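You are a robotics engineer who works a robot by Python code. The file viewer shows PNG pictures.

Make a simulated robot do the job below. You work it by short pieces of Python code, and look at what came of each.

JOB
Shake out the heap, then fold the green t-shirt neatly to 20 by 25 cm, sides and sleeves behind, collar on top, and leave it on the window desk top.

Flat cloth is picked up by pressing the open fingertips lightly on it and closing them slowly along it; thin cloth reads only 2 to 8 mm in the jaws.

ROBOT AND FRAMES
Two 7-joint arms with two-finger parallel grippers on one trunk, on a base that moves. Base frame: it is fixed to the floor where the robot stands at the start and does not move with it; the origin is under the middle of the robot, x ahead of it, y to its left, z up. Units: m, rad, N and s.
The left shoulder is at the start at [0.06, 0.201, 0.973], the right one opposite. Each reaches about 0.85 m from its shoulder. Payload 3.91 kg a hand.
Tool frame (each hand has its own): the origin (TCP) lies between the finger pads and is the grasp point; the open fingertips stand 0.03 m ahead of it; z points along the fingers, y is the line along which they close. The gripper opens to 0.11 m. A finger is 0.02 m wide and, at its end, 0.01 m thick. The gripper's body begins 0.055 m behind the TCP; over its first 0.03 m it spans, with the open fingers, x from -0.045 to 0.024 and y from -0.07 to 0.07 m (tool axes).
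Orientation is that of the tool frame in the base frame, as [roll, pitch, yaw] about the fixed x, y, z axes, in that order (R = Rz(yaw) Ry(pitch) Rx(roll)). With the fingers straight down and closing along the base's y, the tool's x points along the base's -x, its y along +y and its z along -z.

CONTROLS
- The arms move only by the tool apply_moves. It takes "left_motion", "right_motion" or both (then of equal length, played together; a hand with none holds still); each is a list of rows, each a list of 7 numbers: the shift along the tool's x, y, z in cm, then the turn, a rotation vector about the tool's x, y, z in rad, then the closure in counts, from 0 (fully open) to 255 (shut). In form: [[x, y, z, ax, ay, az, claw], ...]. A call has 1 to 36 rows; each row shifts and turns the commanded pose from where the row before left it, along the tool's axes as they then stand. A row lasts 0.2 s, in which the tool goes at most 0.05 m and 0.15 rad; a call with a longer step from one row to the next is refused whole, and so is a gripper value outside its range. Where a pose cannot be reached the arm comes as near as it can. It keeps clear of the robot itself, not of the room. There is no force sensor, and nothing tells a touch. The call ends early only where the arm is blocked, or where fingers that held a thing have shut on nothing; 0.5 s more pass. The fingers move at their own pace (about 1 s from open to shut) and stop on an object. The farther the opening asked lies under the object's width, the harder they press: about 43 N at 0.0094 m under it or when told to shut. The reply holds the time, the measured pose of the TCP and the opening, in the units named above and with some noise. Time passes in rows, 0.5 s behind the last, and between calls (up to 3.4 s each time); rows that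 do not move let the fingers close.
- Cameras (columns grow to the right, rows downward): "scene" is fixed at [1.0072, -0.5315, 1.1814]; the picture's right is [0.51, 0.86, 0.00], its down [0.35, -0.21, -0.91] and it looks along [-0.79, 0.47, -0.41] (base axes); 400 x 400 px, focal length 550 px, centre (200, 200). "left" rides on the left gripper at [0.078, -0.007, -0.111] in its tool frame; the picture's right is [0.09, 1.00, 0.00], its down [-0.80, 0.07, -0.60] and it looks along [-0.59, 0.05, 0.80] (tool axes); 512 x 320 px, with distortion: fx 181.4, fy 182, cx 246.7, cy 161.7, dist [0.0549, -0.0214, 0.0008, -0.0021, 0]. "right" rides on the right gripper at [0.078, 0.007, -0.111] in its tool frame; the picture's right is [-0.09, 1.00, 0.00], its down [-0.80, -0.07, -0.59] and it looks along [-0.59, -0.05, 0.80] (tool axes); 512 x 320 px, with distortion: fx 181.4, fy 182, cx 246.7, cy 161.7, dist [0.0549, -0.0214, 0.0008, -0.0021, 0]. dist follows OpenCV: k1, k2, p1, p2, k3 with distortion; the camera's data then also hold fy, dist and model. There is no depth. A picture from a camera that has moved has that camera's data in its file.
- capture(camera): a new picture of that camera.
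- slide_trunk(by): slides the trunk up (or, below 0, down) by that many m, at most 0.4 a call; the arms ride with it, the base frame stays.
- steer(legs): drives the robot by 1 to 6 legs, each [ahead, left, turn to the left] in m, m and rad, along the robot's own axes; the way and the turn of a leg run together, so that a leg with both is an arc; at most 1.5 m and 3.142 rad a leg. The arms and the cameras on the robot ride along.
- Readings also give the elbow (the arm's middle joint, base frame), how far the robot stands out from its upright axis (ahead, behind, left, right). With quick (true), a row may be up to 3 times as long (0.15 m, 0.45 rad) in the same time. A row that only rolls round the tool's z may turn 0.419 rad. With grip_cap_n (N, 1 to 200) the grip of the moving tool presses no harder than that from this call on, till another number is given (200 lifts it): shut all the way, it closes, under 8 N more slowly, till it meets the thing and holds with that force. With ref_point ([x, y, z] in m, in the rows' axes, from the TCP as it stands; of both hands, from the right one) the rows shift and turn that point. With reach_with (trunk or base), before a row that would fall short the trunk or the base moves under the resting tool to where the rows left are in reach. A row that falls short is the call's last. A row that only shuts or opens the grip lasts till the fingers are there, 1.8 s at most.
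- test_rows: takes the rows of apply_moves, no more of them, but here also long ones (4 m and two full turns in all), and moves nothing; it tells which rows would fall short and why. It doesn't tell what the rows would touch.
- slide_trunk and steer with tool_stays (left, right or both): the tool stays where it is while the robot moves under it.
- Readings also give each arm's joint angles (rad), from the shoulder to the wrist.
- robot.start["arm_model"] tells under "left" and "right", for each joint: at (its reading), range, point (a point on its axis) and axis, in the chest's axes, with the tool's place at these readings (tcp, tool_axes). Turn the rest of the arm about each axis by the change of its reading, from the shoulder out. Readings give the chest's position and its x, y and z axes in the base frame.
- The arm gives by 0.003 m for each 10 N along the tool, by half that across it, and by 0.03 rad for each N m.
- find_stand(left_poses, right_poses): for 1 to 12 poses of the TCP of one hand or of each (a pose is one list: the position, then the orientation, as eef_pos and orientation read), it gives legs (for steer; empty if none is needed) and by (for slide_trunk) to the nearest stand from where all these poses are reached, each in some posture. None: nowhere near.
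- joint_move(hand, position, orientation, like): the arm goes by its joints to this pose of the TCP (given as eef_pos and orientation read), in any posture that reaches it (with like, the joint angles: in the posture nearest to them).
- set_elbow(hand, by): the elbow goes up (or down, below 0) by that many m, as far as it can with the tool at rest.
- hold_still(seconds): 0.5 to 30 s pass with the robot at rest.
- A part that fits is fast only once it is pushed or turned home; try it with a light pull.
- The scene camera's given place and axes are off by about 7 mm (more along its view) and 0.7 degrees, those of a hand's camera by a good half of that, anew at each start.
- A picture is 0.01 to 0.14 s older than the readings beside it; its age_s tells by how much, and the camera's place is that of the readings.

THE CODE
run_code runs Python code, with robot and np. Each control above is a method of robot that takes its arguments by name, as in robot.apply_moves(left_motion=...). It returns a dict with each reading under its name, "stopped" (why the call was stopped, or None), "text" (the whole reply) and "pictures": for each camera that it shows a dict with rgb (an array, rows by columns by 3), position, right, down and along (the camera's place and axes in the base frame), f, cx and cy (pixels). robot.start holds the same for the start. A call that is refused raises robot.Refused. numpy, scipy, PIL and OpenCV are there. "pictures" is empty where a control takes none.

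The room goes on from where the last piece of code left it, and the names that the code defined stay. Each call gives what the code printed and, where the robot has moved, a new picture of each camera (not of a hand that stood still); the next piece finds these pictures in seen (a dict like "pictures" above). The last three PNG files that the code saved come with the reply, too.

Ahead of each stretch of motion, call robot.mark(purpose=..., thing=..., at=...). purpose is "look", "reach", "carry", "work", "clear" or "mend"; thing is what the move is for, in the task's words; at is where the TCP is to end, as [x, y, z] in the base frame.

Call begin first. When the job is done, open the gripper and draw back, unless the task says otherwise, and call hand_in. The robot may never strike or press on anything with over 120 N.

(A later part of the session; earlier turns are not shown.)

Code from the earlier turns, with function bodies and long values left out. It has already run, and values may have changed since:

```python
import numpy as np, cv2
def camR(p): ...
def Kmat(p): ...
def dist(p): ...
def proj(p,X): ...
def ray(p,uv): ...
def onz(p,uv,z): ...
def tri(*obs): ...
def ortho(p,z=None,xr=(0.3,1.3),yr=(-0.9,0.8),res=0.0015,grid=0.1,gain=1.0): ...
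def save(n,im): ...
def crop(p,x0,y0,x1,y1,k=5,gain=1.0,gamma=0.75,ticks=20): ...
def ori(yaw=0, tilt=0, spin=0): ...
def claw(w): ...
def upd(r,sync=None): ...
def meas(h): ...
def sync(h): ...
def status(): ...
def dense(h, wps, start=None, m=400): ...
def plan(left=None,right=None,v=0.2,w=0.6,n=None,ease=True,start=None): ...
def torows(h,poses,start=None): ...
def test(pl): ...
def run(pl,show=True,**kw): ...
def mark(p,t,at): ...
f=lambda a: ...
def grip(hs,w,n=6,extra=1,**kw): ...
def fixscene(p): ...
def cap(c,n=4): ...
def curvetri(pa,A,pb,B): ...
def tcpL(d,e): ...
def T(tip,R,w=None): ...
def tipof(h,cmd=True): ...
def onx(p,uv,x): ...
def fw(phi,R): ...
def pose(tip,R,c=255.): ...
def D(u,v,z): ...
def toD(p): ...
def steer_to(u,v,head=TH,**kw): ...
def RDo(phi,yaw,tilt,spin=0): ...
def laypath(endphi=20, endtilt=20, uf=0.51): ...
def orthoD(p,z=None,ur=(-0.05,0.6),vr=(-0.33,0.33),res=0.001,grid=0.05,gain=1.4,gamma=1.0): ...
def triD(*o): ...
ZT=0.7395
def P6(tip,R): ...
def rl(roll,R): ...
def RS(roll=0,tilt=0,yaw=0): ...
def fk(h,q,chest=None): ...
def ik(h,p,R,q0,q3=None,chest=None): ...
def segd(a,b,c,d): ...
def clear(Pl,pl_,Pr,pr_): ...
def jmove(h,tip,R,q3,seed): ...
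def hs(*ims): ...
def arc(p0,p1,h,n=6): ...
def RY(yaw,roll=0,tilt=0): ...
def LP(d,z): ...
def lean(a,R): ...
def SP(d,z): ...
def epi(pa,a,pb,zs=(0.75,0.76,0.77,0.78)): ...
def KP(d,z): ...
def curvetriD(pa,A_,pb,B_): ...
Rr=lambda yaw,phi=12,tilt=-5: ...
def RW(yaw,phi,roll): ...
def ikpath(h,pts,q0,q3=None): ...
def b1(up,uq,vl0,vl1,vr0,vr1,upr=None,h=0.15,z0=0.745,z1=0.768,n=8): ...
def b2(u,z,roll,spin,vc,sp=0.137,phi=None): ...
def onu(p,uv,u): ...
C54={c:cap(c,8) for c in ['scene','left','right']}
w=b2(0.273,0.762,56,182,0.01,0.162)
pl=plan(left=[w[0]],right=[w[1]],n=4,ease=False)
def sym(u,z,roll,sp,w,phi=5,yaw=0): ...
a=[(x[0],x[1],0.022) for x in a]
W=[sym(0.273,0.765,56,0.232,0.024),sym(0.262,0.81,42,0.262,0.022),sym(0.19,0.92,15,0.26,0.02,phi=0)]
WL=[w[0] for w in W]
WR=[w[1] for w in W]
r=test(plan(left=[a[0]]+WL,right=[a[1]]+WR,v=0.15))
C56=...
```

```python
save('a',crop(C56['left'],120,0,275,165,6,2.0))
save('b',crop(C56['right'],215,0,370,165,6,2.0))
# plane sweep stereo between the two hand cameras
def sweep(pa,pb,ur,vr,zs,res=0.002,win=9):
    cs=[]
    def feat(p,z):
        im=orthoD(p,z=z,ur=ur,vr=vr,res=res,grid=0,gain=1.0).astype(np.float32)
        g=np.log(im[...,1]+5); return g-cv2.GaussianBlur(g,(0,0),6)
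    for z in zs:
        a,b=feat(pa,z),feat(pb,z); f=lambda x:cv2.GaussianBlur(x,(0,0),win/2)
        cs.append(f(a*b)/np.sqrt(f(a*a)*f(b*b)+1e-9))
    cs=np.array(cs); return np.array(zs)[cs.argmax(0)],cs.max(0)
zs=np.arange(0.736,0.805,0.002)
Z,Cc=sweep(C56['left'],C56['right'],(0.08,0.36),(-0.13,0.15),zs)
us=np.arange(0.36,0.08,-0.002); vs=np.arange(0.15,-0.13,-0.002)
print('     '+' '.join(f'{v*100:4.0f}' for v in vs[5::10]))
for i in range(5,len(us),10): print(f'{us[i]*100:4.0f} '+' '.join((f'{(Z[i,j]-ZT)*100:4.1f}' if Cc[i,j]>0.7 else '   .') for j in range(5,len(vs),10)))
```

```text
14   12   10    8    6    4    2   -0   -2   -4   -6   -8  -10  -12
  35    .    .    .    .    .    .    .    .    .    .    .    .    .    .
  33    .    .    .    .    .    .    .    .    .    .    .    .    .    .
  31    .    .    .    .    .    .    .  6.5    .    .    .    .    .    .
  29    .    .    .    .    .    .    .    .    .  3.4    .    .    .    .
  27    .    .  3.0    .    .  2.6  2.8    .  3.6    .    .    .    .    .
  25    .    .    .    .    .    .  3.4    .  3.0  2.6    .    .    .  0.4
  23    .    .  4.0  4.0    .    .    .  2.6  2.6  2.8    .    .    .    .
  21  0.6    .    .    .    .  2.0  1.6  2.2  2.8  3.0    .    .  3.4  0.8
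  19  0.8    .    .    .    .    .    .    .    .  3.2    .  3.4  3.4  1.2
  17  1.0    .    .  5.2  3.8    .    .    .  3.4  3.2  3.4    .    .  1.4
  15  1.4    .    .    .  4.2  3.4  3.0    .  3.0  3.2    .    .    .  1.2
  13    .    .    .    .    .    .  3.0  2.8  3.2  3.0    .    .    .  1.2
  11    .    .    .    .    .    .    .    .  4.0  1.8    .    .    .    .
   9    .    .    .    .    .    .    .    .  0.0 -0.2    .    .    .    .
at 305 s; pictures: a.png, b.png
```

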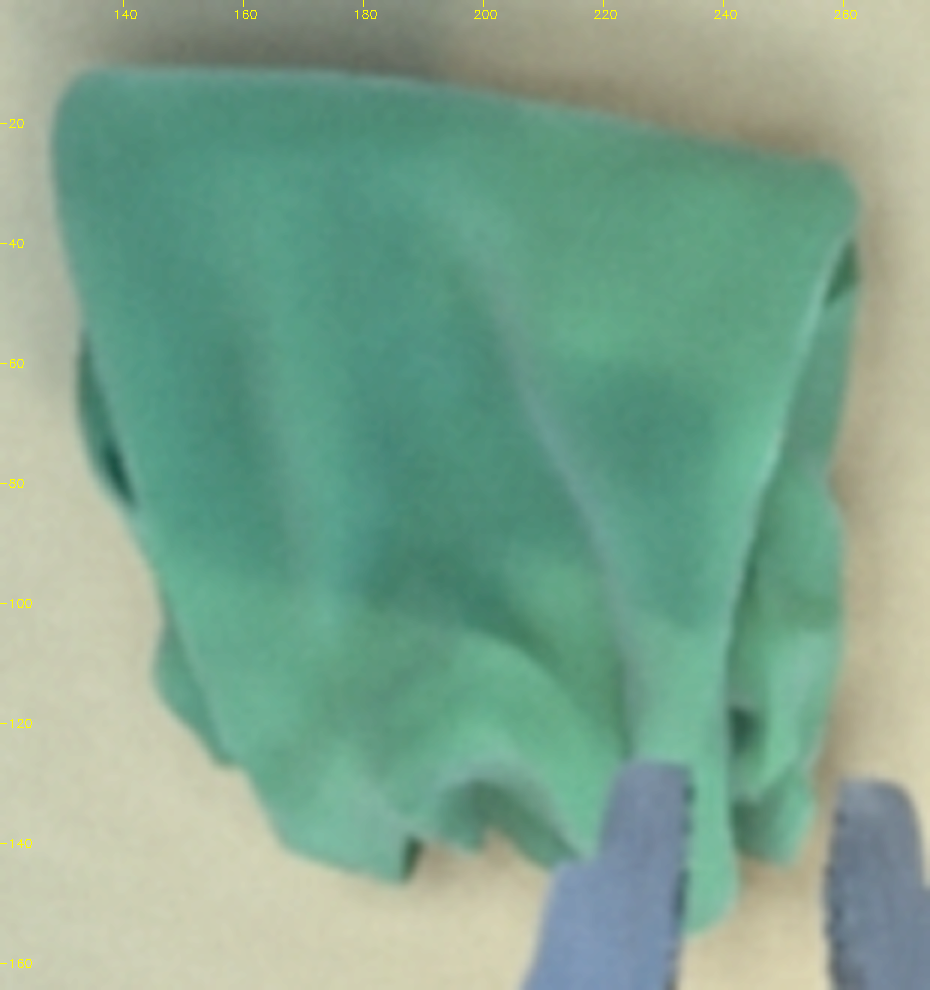

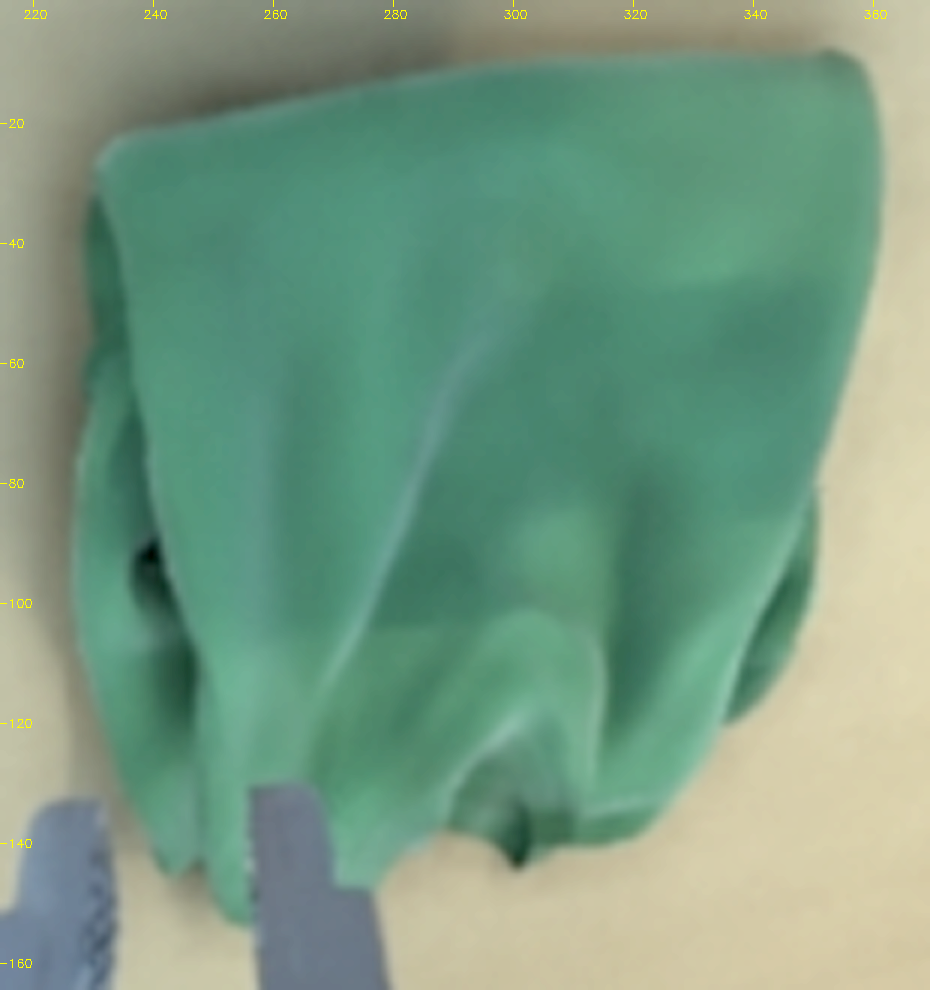

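```python
Lc,Rc=C56['left'],C56['right']
for n,a,b in [('L corner',(238,154),(319,138)),('R corner',(168,140),(255,153)),('R neck',(186,146),(277,147)),('front neck',(201,127),(300,119)),('back neck',(202,138),(293,138)),('R hem',(157,127),(243,145)),('L hem',(251,142),(335,120)),('fold L',(259,27),(353,8)),('fold R',(134,11),(234,22))]:
    print(n,triD((Lc,a),(Rc,b)))
print('fold R',triD((C56['scene'],(239,334)),(Rc,(231,25))))
for z in (0.745,0.755,0.765):
    print(z,'L',[toD(onz(Lc,uv,z))[:2].round(3) for uv in[(238,155),(242,148),(251,143)]],'R',[toD(onz(Rc,uv,z))[:2].round(3) for uv in[(255,154),(249,147),(243,145)]])
```

```text
L corner (array([0.3311, 0.0856, 0.7442]), [array([-0.1,  0.4]), array([-0.1, -0.4])])
R corner (array([ 0.3238, -0.0703,  0.7591]), [array([ 0.1, -0.3]), array([0.1, 0.3])])
R neck (array([ 0.321 , -0.0235,  0.7647]), [array([ 0.3, -1.7]), array([0.4, 1.7])])
front neck (array([0.2648, 0.0183, 0.7723]), [array([ 0.2, -1.7]), array([0.3, 1.6])])
back neck (array([0.3026, 0.0112, 0.761 ]), [array([-0.3,  1.4]), array([-0.3, -1.4])])
R hem (array([ 0.2996, -0.093 ,  0.7568]), [array([ 0., -0.]), array([ 0., -0.])])
L hem (array([0.2909, 0.1122, 0.7505]), [array([-0.1,  0.3]), array([-0. , -0.3])])
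fold L (array([0.1105, 0.1039, 0.7459]), [array([0. , 0.1]), array([ 0. , -0.1])])
fold R (array([ 0.1106, -0.0854,  0.7562]), [array([0.1, 0.5]), array([-0.1, -0.5])])
fold R (array([ 0.114 , -0.0897,  0.757 ]), [array([-0.3,  0.1]), array([0.3, 0.2])])
0.745 L [array([0.332, 0.086]), array([0.312, 0.094]), array([0.296, 0.111])] R [array([ 0.335, -0.067]), array([ 0.315, -0.079]), array([ 0.307, -0.091])]
0.755 L [array([0.325, 0.089]), array([0.306, 0.096]), array([0.29 , 0.113])] R [array([ 0.328, -0.069]), array([ 0.308, -0.081]), array([ 0.301, -0.093])]
0.765 L [array([0.318, 0.091]), array([0.299, 0.099]), array([0.284, 0.115])] R [array([ 0.321, -0.072]), array([ 0.302, -0.083]), array([ 0.295, -0.095])]
at 305 s; pictures: none, as the robot has not moved
```

```python
def fingers(tip,R,w):
    # desk-frame corners of both fingertips
    out={}
    for s in(-1,1):
        out[s]=np.array([toD(tip+R.apply([x,s*y,0])) for x in(-0.01,0.01) for y in(w/2,w/2+0.01)])
    return out
RL3=RW(-55,0,-13); RR3=RW(55,0,13)
for h,tp,R in(('left',D(0.321,0.081,0.7465),RL3),('right',D(0.319,-0.065,0.7465),RR3)):
    f=fingers(tp,R,0.036); print(h,{s:(x.mean(0).round(3),x[:,2].min().round(4)) for s,x in f.items()})
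wl=[T(D(0.27,0.115,0.875),RW(-28,0,-14),0.03),T(D(0.321,0.091,0.80),RL3,0.036)]
wr=[T(D(0.27,-0.097,0.875),RW(28,0,14),0.03),T(D(0.319,-0.075,0.80),RR3,0.036)]
ext=lambda s,R,u,v,v2:[T(D(u,v,0.7465),R,0.036),T(D(u-0.007,v-s*0.005,0.745),R,0.0),T(D(0.36,v2,0.78),R,0.0),T(D(0.365,v2,0.75),R,0.0)]
r=test(plan(left=wl+ext(1,RL3,0.321,0.081,0.088),right=wr+ext(-1,RR3,0.319,-0.065,-0.07),v=0.2))
if 'every row' in r['text']:
    mark('reach','shoulder corners of the folded green t-shirt',T(D(0.319,-0.065,0.7465),RR3)[0])
    run(plan(left=wl,right=wr,v=0.18))
    C57={c:cap(c,8) for c in ['scene','left','right']}
    ims=[]
    for h,tp,R in(('left',D(0.321,0.081,0.7465),RL3),('right',D(0.319,-0.065,0.7465),RR3)):
        im=crop(C57[h],140,0,350,190,4,1.9)
        for s,x in fingers(tp,R,0.036).items():
            for q in x:
                uv=proj(C57[h],D(*q))[0]; cv2.circle(im,(int((uv[0]-140+.5)*4),int((uv[1]+.5)*4)),3,(255,0,0),-1)
        ims.append(im)
    save('a',hs(*ims))
    save('b',hs(orthoD(C57['left'],z=ZT+0.012,ur=(0.1,0.4),vr=(-0.14,0.16),res=0.0005,grid=0.02,gain=1.7),orthoD(C57['right'],z=ZT+0.012,ur=(0.1,0.4),vr=(-0.14,0.16),res=0.0005,grid=0.02,gain=1.7)))
```

```text
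left {-1: (array([0.302, 0.068, 0.749]), np.float64(0.747)), 1: (array([0.34 , 0.094, 0.744]), np.float64(0.741))}
right {-1: (array([ 0.338, -0.078,  0.744]), np.float64(0.741)), 1: (array([ 0.3  , -0.052,  0.749]), np.float64(0.747))}
every row is in reach
left [ 0.7466 -0.0079  0.8291] cmd-meas [0.0004 0.0007 0.0001] dR 0.003 open 0.0363 q [0.157, 1.189, 0.592, 1.321, -0.88, 0.932, -0.243]
right [ 0.7528 -0.1859  0.8286] cmd-meas [ 0.0007 -0.0007  0.0006] dR 0.001 open 0.0343 q [0.492, 1.218, 0.888, 1.395, -1.14, 1.093, -0.283]
t 307.4 stopped None base [0.1877, -0.0827, 0.054] chest [0.1901, -0.0793, 1.0722]
at 307 s; pictures: scene, right, left, a.png, b.png
```

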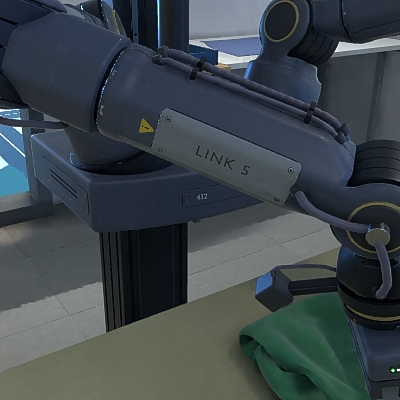

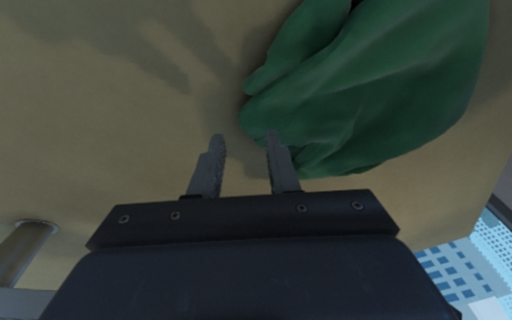

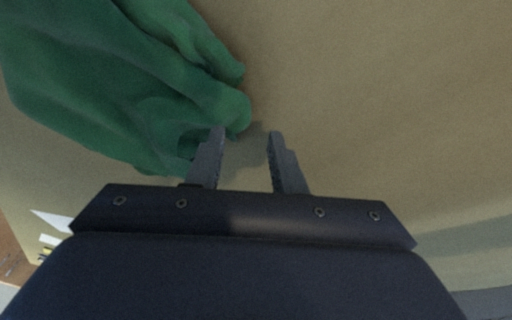

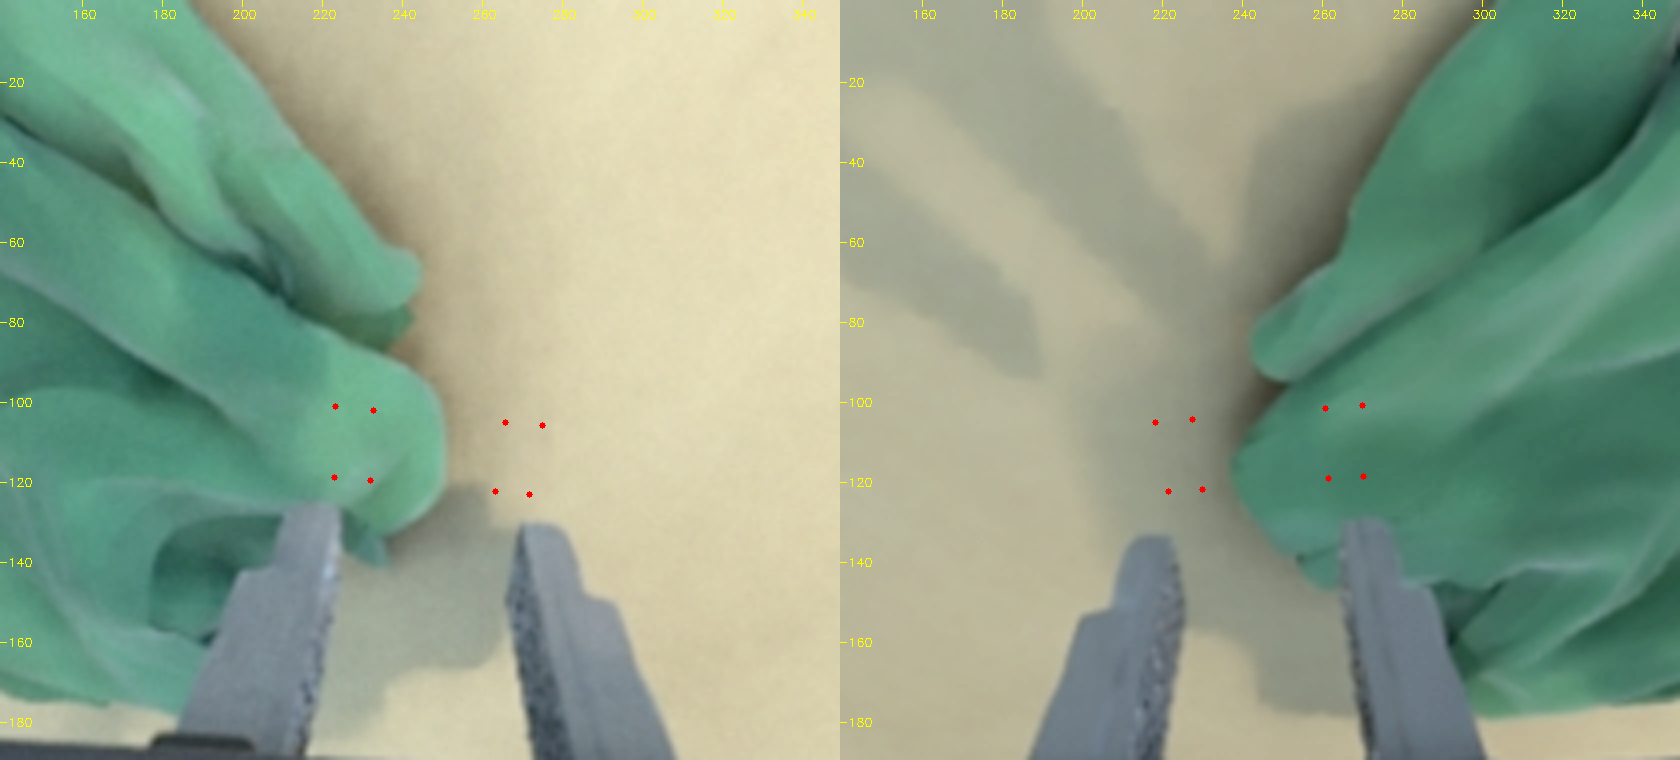

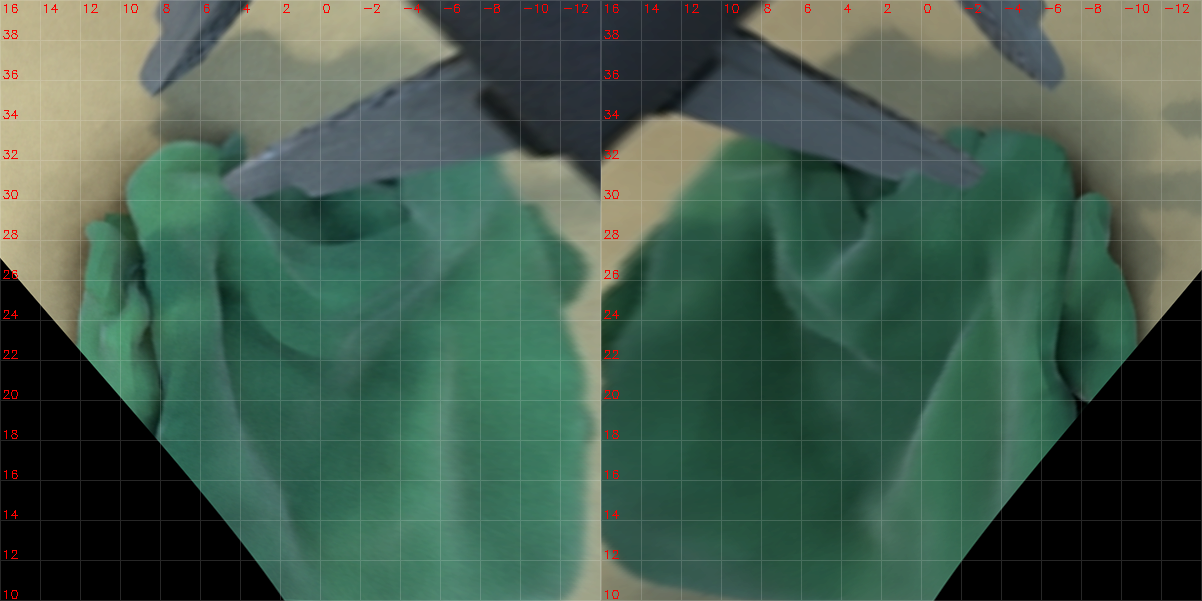

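```python
gl=T(D(0.317,0.0785,0.7452),RL3,0.036); gr=T(D(0.318,-0.0635,0.7452),RR3,0.036)
cl=T(D(0.309,0.073,0.7448),RL3,0.0); cr=T(D(0.311,-0.0585,0.7448),RR3,0.0)
r=test(plan(left=[gl,cl],right=[gr,cr],v=0.08))
if 'every row' in r['text']:
    p1=plan(left=[gl],right=[gr],v=0.08)
    p2=plan(left=[cl],right=[cr],n=7,ease=False,start={h:p1[h][-1] for h in p1})
    run({h:p1[h]+p2[h]+[p2[h][-1]] for h in p1})
    C58={c:cap(c,4) for c in ['scene','left','right']}
    save('a',hs(crop(C58['left'],130,0,340,190,4,1.9),crop(C58['right'],150,0,360,190,4,1.9)))
```

```text
every row is in reach
left [ 0.7365 -0.0265  0.7756] cmd-meas [-0.0006  0.0007 -0.0016] dR 0.003 open 0.0031 q [0.129, 1.29, 0.529, 1.312, -0.92, 0.829, -0.204]
right [ 0.7451 -0.1704  0.7757] cmd-meas [-0.0004 -0.0001 -0.0017] dR 0.004 open 0.0023 q [0.476, 1.316, 0.826, 1.382, -1.208, 1.007, -0.246]
t 310.0 stopped None base [0.1877, -0.0827, 0.054] chest [0.1897, -0.0793, 1.0718]
at 310 s; pictures: scene, right, left, a.png
```

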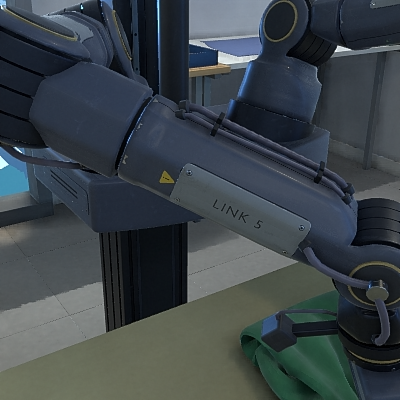

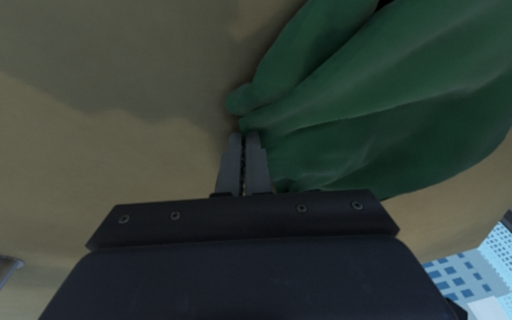

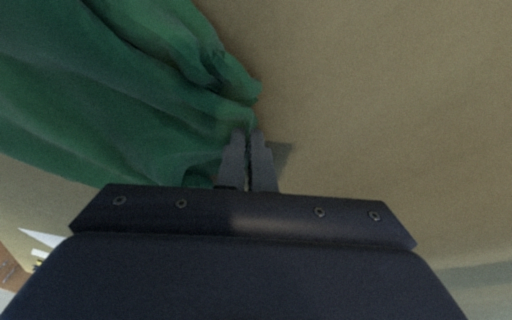

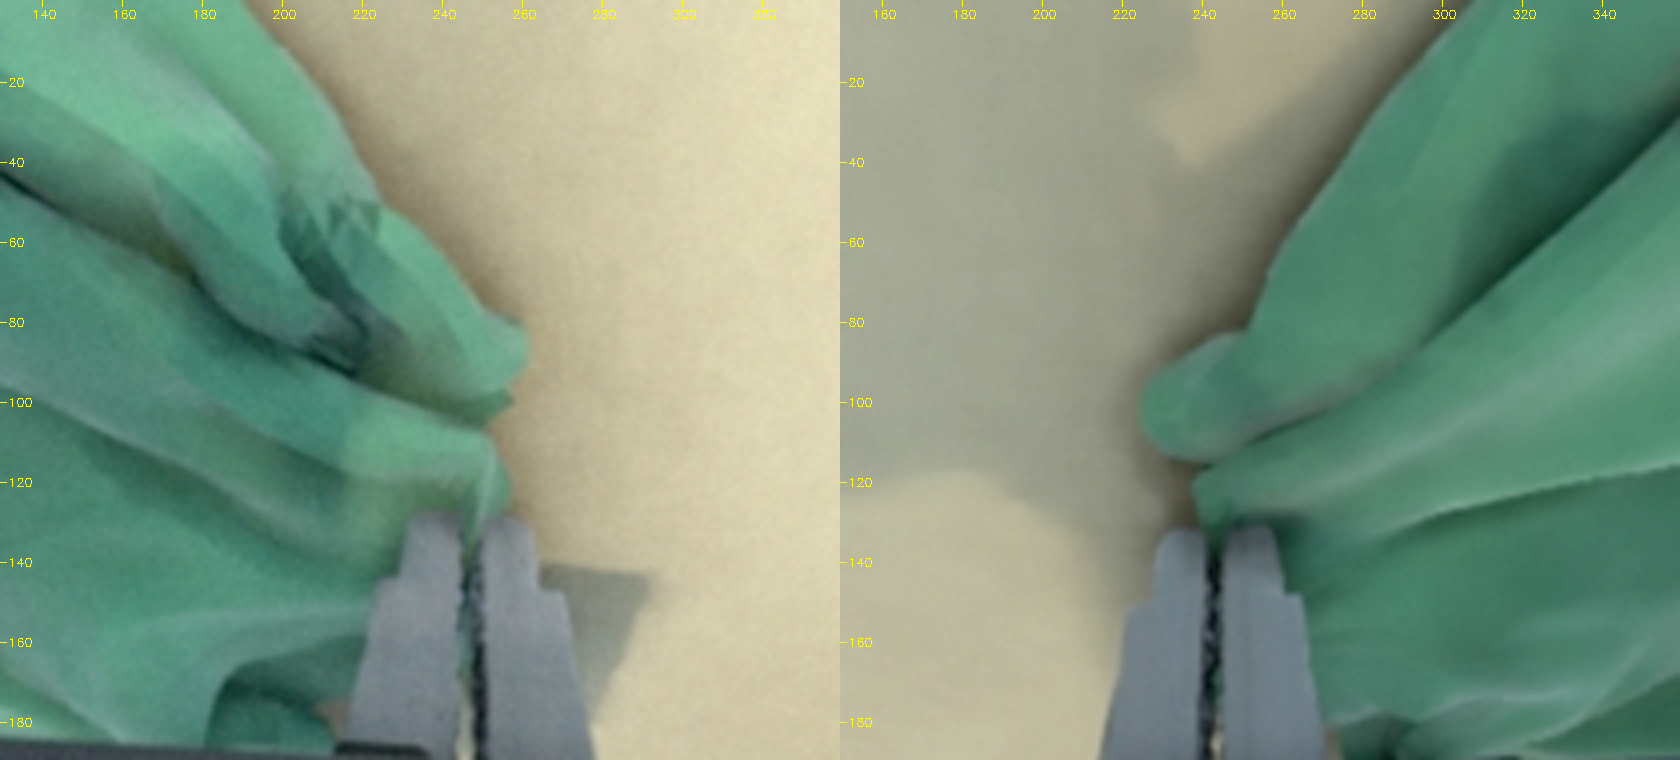

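```python
vc=0.008
RL4=RW(-52,0,-15); RR4=RW(52,0,15)
wl=[T(D(0.312,vc+0.068,0.775),RL3),T(D(0.330,vc+0.073,0.80),RL4)]
wr=[T(D(0.314,vc-0.068,0.775),RR3),T(D(0.332,vc-0.073,0.80),RR4)]
pl=plan(left=wl,right=wr,v=0.06)
r=test(pl)
if 'every row' in r['text']:
    mark('work','draw the top half of the green t-shirt out flat',T(D(0.346,vc-0.073,0.75),RR4)[0])
    run(pl)
    C59={c:cap(c,6) for c in ['scene','left','right']}
    save('a',hs(crop(C59['left'],0,0,300,200,2.6,1.9),crop(C59['right'],200,0,512,200,2.6,1.9)))
    save('b',hs(orthoD(C59['left'],z=ZT+0.012,ur=(0.06,0.4),vr=(-0.14,0.16),res=0.0005,grid=0.02,gain=1.7),orthoD(C59['right'],z=ZT+0.012,ur=(0.06,0.4),vr=(-0.14,0.16),res=0.0005,grid=0.02,gain=1.7)))
    save('c',crop(C59['scene'],220,260,400,400,6,1.5))
```

```text
every row is in reach
left [ 0.7566 -0.0164  0.829 ] cmd-meas [-0.0001  0.0006 -0.    ] dR 0.005 open 0.0031 q [0.157, 1.218, 0.609, 1.272, -0.857, 0.934, -0.234]
right [ 0.765  -0.1768  0.8292] cmd-meas [ 0.0011 -0.0002 -0.0002] dR 0.002 open 0.0023 q [0.478, 1.253, 0.908, 1.332, -1.122, 1.101, -0.267]
t 311.8 stopped None base [0.1877, -0.0827, 0.054] chest [0.1902, -0.0793, 1.0728]
at 312 s; pictures: scene, right, left, a.png, b.png, c.png
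```

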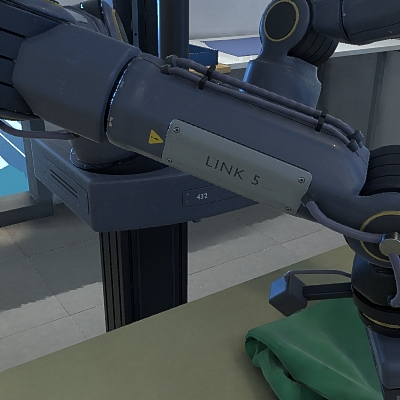

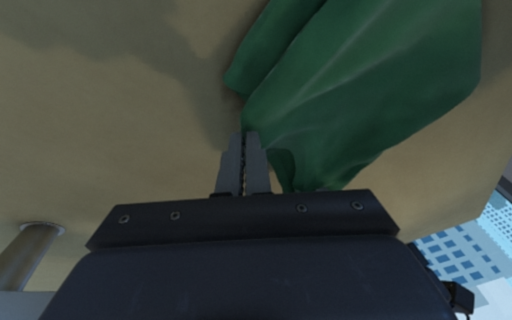

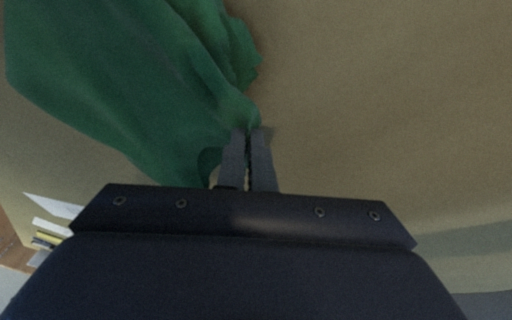

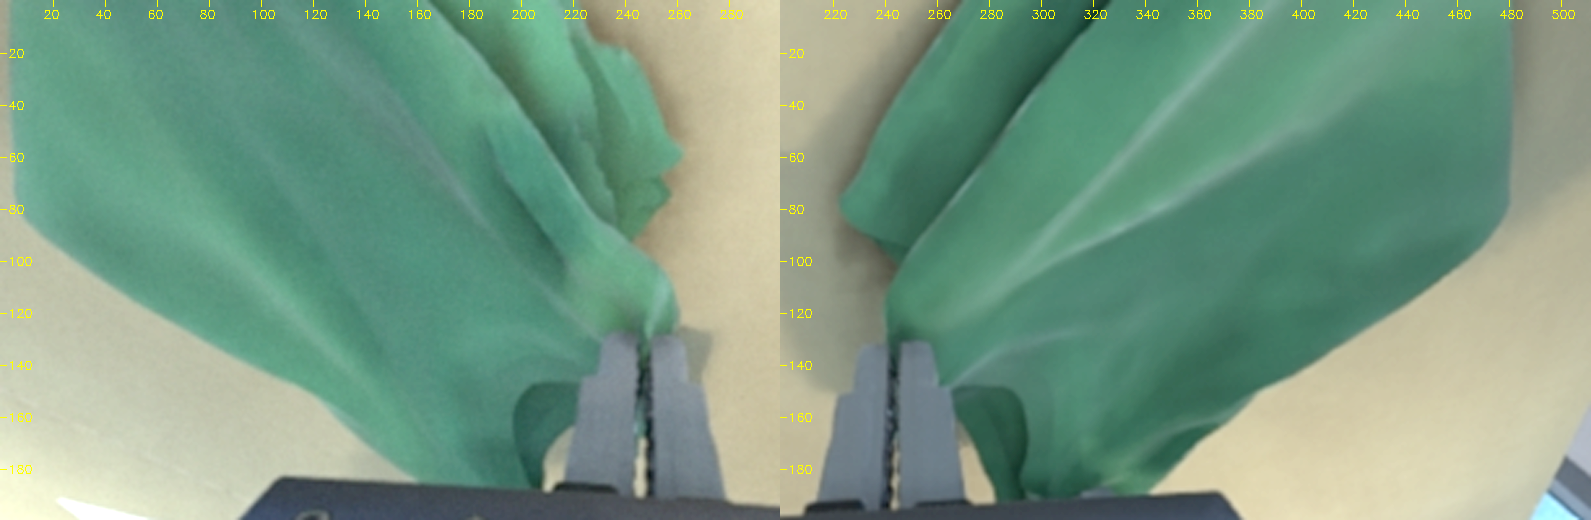

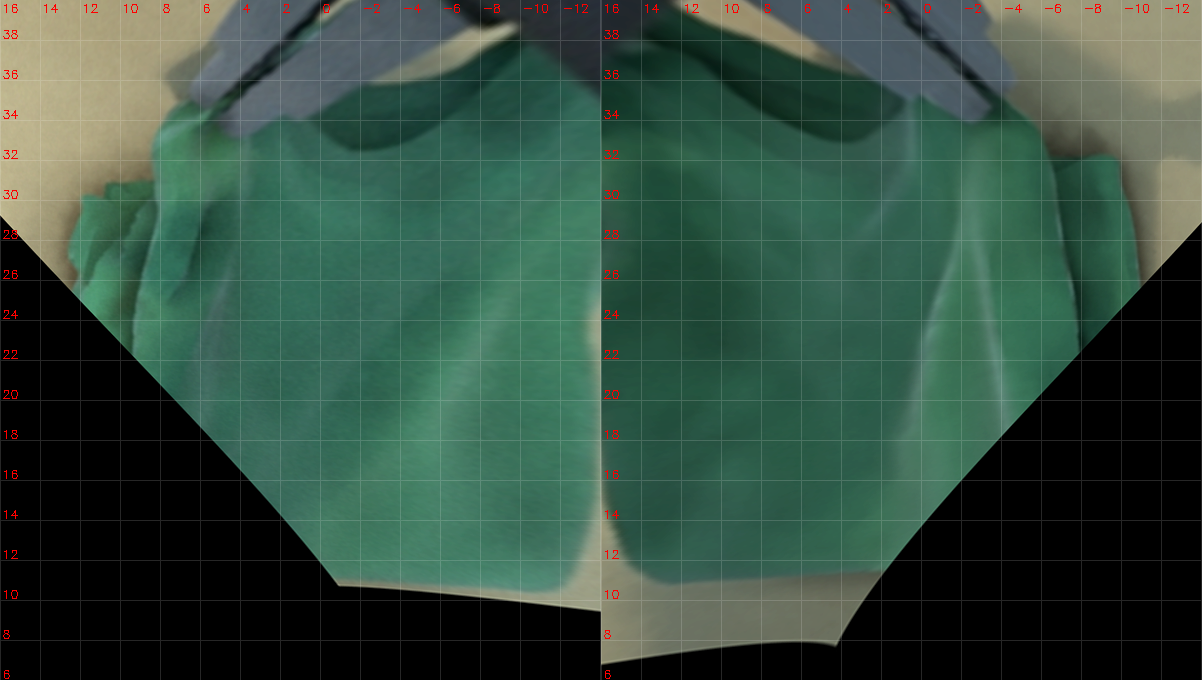

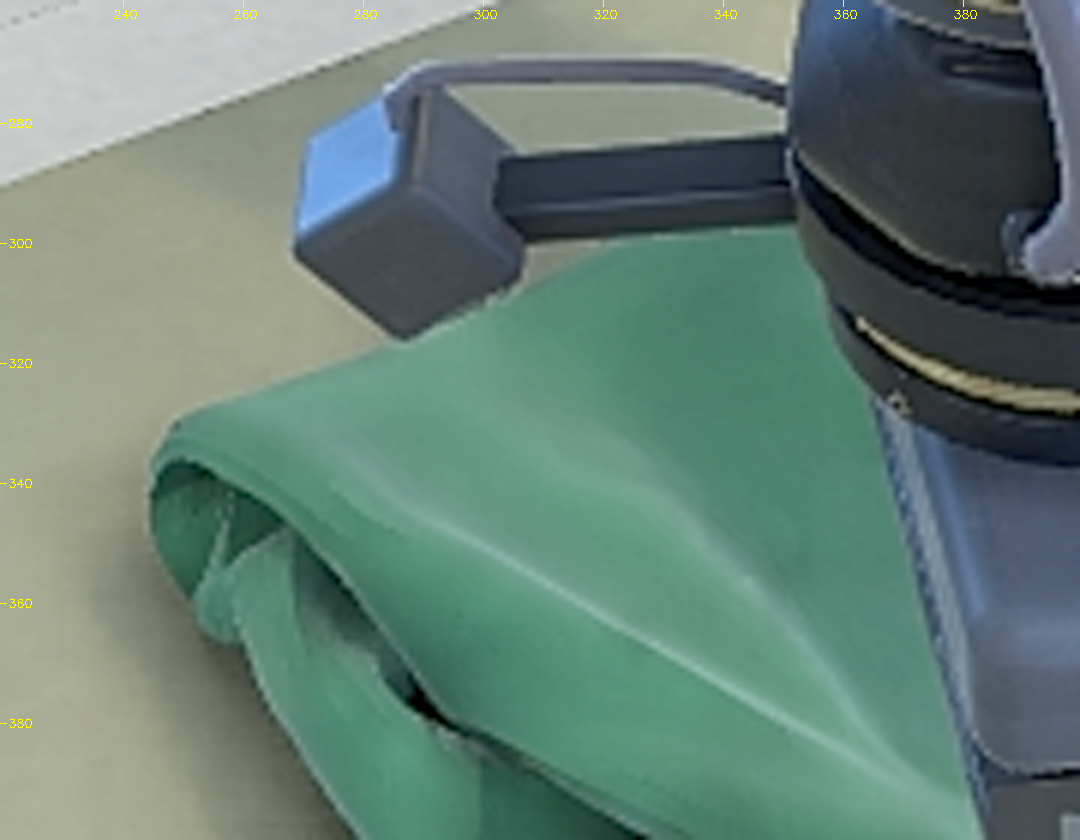

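```python
dl=T(D(0.338,vc+0.075,0.749),RL4); dr=T(D(0.339,vc-0.075,0.749),RR4)
ml_=T(D(0.336,vc+0.074,0.775),RL4); mr_=T(D(0.338,vc-0.074,0.775),RR4)
ol=T(D(0.343,vc+0.079,0.750),RL4,0.018); orr=T(D(0.344,vc-0.079,0.750),RR4,0.018)
sl=T(D(0.366,vc+0.096,0.751),RL4,0.02); sr=T(D(0.367,vc-0.096,0.751),RR4,0.02)
ul=T(D(0.362,vc+0.106,0.80),RL4,0.024); ur_=T(D(0.363,vc-0.106,0.80),RR4,0.024)
hl=T(D(0.24,vc+0.135,0.87),RW(-15,0,-18),0.03); hr=T(D(0.24,vc-0.135,0.87),RW(15,0,18),0.03)
r=test(plan(left=[ml_,dl,ol,sl,ul,hl],right=[mr_,dr,orr,sr,ur_,hr],v=0.15))
if 'every row' in r['text']:
    run(plan(left=[ml_,dl],right=[mr_,dr],v=0.07),show=False)
    mark('clear','shoulders of the folded green t-shirt',hr[0])
    p1=plan(left=[ol],right=[orr],n=4,ease=False)
    p2=plan(left=[sl],right=[sr],n=3,ease=False,start={h:p1[h][-1] for h in p1})
    p3=plan(left=[ul,hl],right=[ur_,hr],v=0.17,start={h:p2[h][-1] for h in p1})
    run({h:p1[h]+p2[h]+p3[h] for h in p1})
    C60={c:cap(c,8) for c in ['scene','left','right']}
    save('a',hs(crop(C60['left'],60,0,330,210,3,1.8),crop(C60['right'],160,0,430,210,3,1.8)))
    save('b',hs(orthoD(C60['left'],z=ZT+0.012,ur=(0.06,0.42),vr=(-0.16,0.18),res=0.0005,grid=0.02,gain=1.7),orthoD(C60['right'],z=ZT+0.012,ur=(0.06,0.42),vr=(-0.16,0.18),res=0.0005,grid=0.02,gain=1.7)))
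    save('c',crop(C60['scene'],220,260,400,400,6,1.5))
```

```text
every row is in reach
left [0.6631 0.0426 0.8993] cmd-meas [ 0.0005  0.0008 -0.0008] dR 0.004 open 0.0312 q [0.304, 0.824, 0.579, 1.731, -0.649, 0.791, 0.34]
right [ 0.6764 -0.2444  0.8987] cmd-meas [ 0.0008 -0.0004 -0.0002] dR 0.001 open 0.0285 q [0.742, 0.904, 0.956, 1.735, -0.915, 1.007, 0.321]
t 317.0 stopped None base [0.1877, -0.0827, 0.054] chest [0.1895, -0.0793, 1.0732]
at 317 s; pictures: scene, right, left, a.png, b.png, c.png
```

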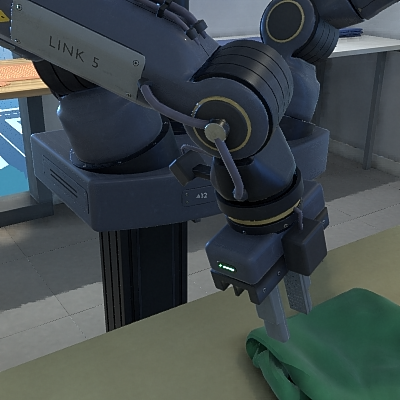

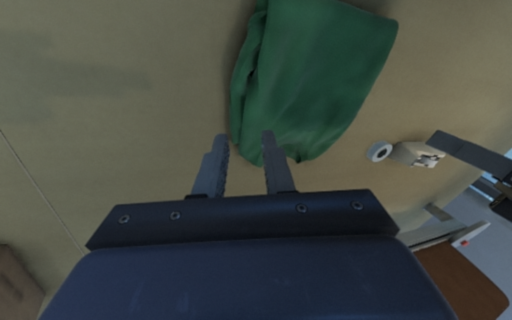

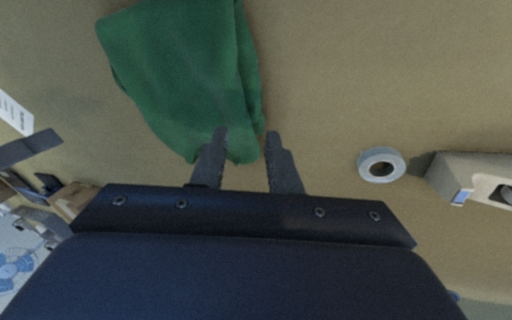

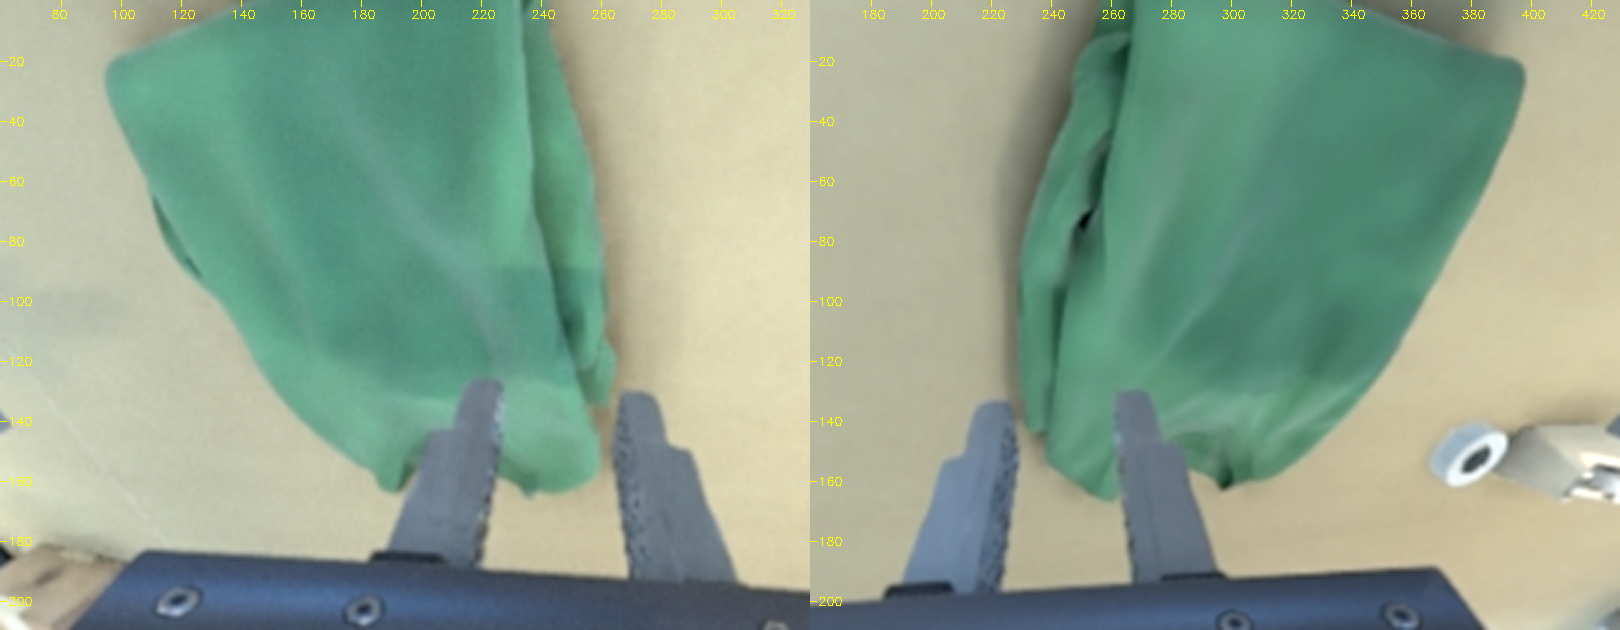

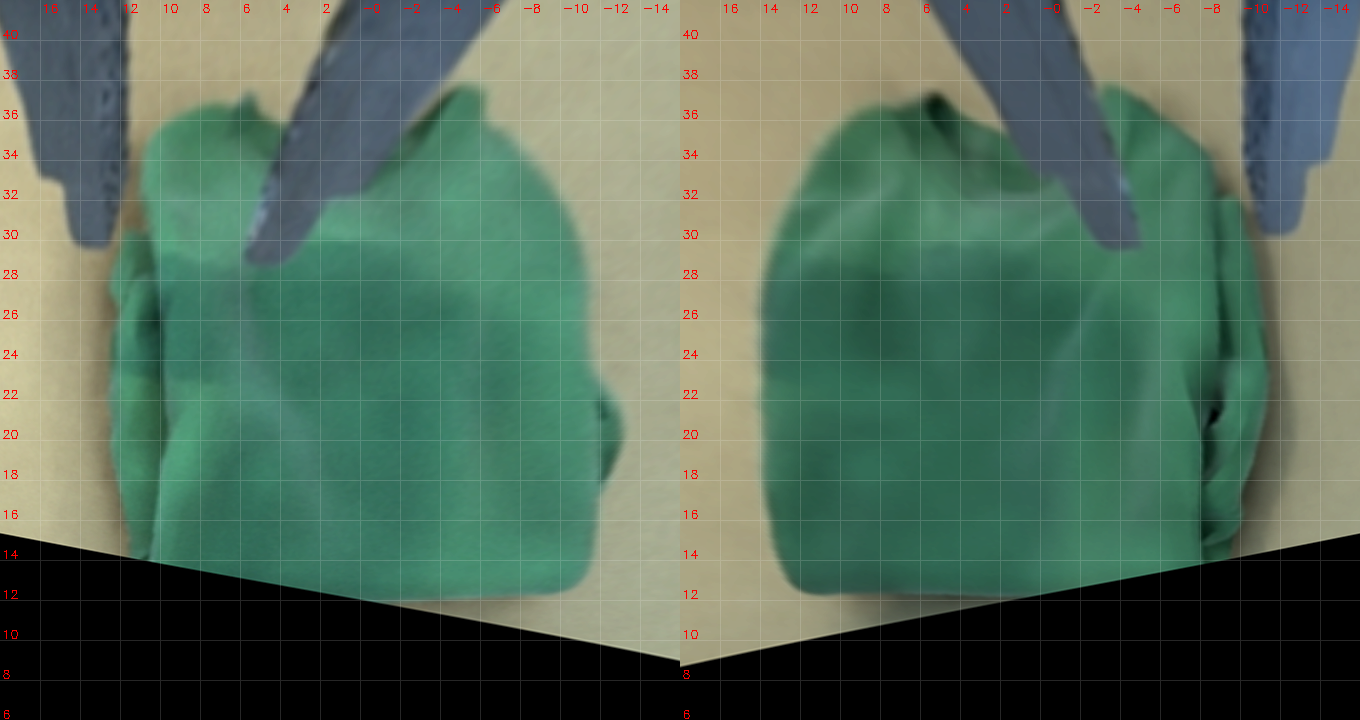

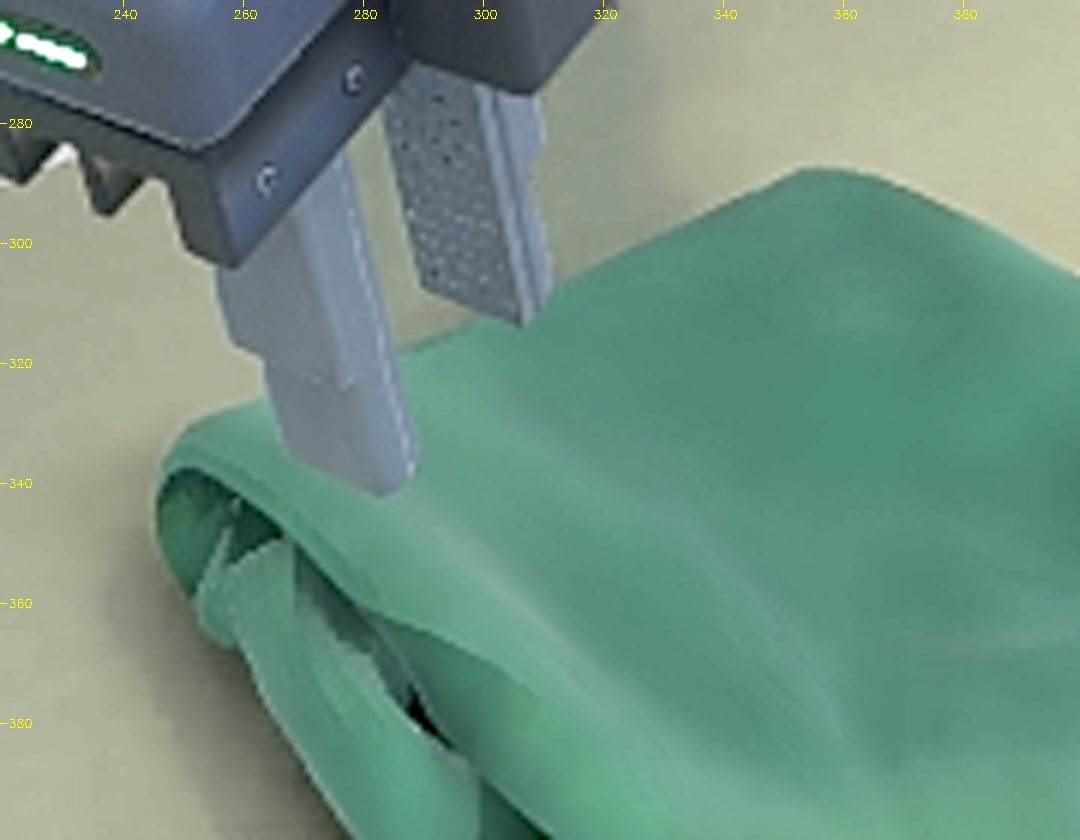

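```python
RL5=RW(90,0,-57); RR5=RW(-90,0,57)
wl=[T(D(0.236,0.155,0.83),RW(45,0,-40),0.045),T(D(0.234,0.152,0.775),RL5,0.055),T(D(0.234,0.140,0.7525),RL5,0.055)]
wr=[T(D(0.236,-0.140,0.83),RW(-45,0,40),0.045),T(D(0.234,-0.138,0.775),RR5,0.055),T(D(0.234,-0.127,0.7525),RR5,0.055)]
pL=T(D(0.234,0.093,0.752),RL5,0.055); pR=T(D(0.234,-0.073,0.752),RR5,0.055)
pl=plan(left=wl,right=wr,v=0.1,w=0.68)
pts=[(x,y,z) for x in(-0.045,0.024) for y in(-0.07,0.07) for z in(-0.055,-0.085)]+[(0.105,y,z) for y in (-0.03,0.03) for z in(-0.1,-0.14)]+[(x,y,-0.13) for x in(-0.05,0.05) for y in(-0.05,0.05)]
for h in pl:
    P=np.array([[toD(p+R.apply(q)) for q in pts] for p,R,_ in pl[h]])
    print(h,'min z',P[...,2].min(1).round(3),'max u',P[...,0].max().round(3))
    if h=='left': print('dist to tape',np.hypot(P[...,0]-0.355,P[...,1]-0.285).min(1).round(3))
r=test(plan(left=wl+[pL],right=wr+[pR],v=0.1,w=0.68))
if 'every row' in r['text']:
    mark('reach','bulging sides of the folded green t-shirt',wr[-1][0])
    run(pl)
    C61={c:cap(c,8) for c in ['scene','left','right']}
    save('a',hs(crop(C61['left'],60,0,440,190,2,1.8),crop(C61['right'],60,0,440,190,2,1.8)))
    save('b',hs(orthoD(C61['left'],z=ZT+0.012,ur=(0.08,0.40),vr=(-0.05,0.2),res=0.0005,grid=0.02,gain=1.7),orthoD(C61['right'],z=ZT+0.012,ur=(0.08,0.40),vr=(-0.18,0.07),res=0.0005,grid=0.02,gain=1.7)))
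```

```text
left min z [0.925 0.918 0.907 0.896 0.885 0.874 0.863 0.852 0.842 0.832 0.823 0.813
 0.804 0.795 0.785 0.77  0.761] max u 0.32
dist to tape [0.073 0.069 0.067 0.071 0.078 0.082 0.069 0.06  0.055 0.05  0.048 0.051
 0.048 0.048 0.051 0.054 0.056]
right min z [0.925 0.918 0.907 0.896 0.885 0.874 0.863 0.852 0.842 0.832 0.823 0.813
 0.804 0.795 0.785 0.77  0.761] max u 0.321
every row is in reach
left [0.6568 0.0549 0.7695] cmd-meas [ 0.0002  0.0011 -0.0007] dR 0.006 open 0.053 q [0.702, 1.262, 0.538, 1.559, 0.108, 0.677, 1.026]
right [ 0.6724 -0.2606  0.7689] cmd-meas [-0.0005 -0.0004 -0.0001] dR 0.006 open 0.0546 q [0.972, 1.299, 0.744, 1.45, -0.227, 0.908, 1.168]
t 321.5 stopped None base [0.1877, -0.0827, 0.054] chest [0.1895, -0.0793, 1.0722]
at 322 s; pictures: scene, right, left, a.png, b.png
```

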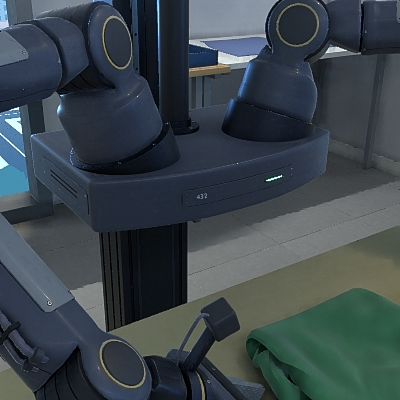

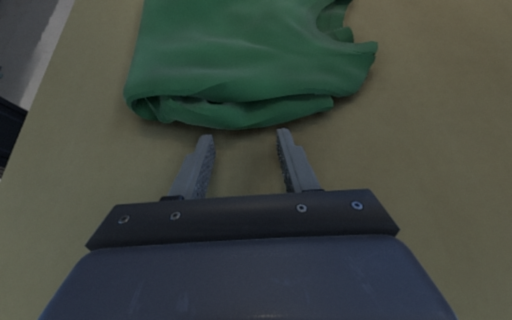

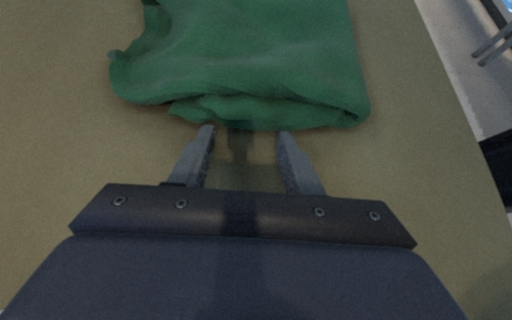

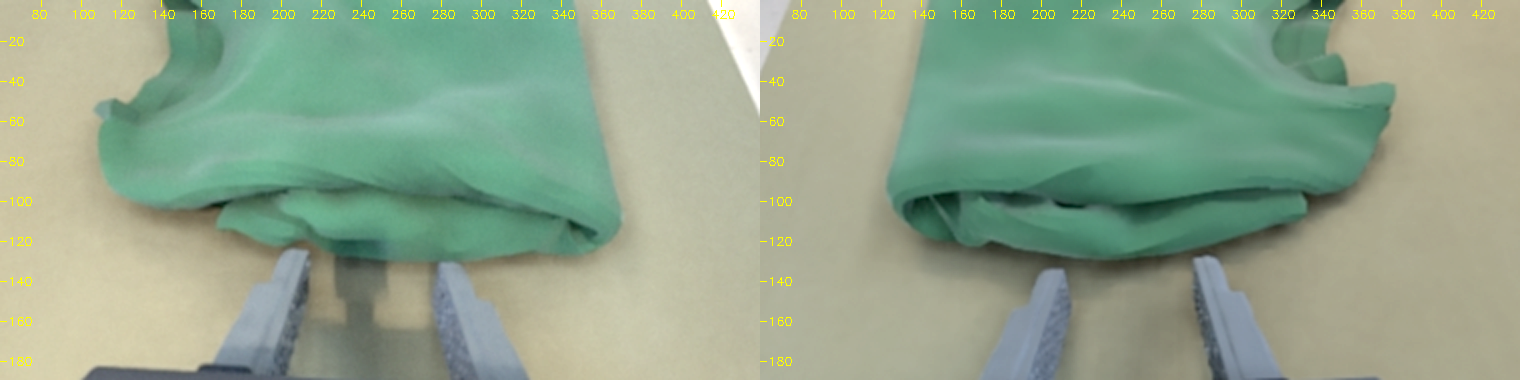

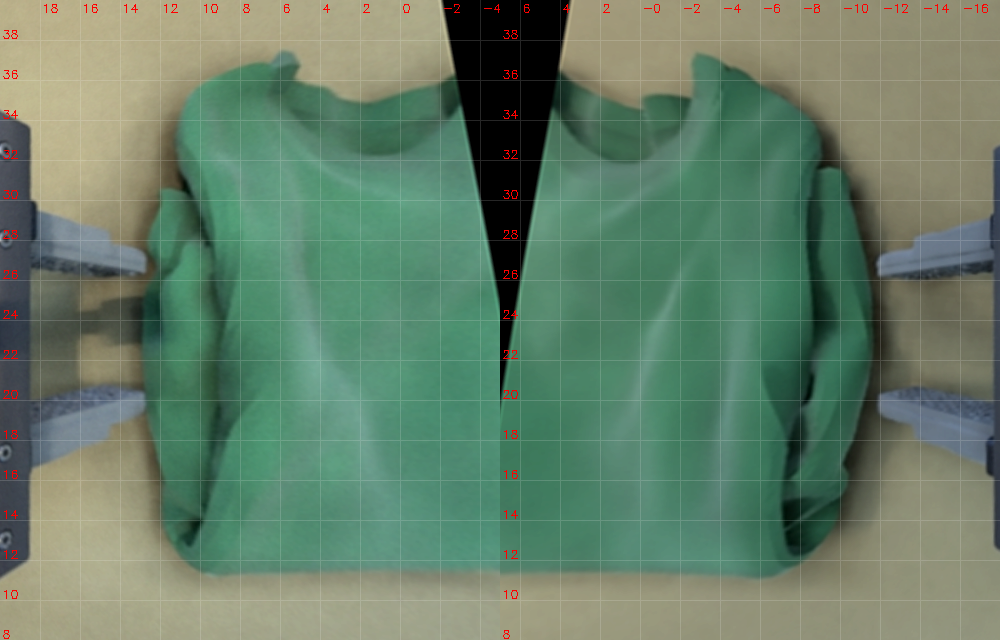

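```python
pL=T(D(0.234,0.092,0.753),RL5,0.055); pR=T(D(0.234,-0.074,0.753),RR5,0.055)
mark('work','tuck in the sides of the folded green t-shirt',pR[0])
run(plan(left=[pL],right=[pR],v=0.04))
C62={c:cap(c,8) for c in ['scene','left','right']}
save('a',hs(crop(C62['left'],60,0,440,190,2,1.8),crop(C62['right'],60,0,440,190,2,1.8)))
save('b',hs(orthoD(C62['left'],z=ZT+0.012,ur=(0.08,0.40),vr=(-0.05,0.2),res=0.0005,grid=0.02,gain=1.7),orthoD(C62['right'],z=ZT+0.012,ur=(0.08,0.40),vr=(-0.18,0.07),res=0.0005,grid=0.02,gain=1.7)))
save('c',crop(C62['scene'],220,260,400,400,6,1.5))
```

```text
left [0.6593 0.0066 0.7703] cmd-meas [-0.0001  0.0015 -0.001 ] dR 0.006 open 0.053 q [0.618, 1.311, 0.541, 1.576, 0.131, 0.572, 1.051]
right [ 0.6695 -0.2069  0.7702] cmd-meas [-0.0001 -0.0011 -0.0009] dR 0.005 open 0.0546 q [0.902, 1.335, 0.742, 1.518, -0.25, 0.775, 1.236]
t 323.4 stopped None base [0.1877, -0.0827, 0.054] chest [0.1896, -0.0793, 1.0777]
at 323 s; pictures: scene, right, left, a.png, b.png, c.png
```

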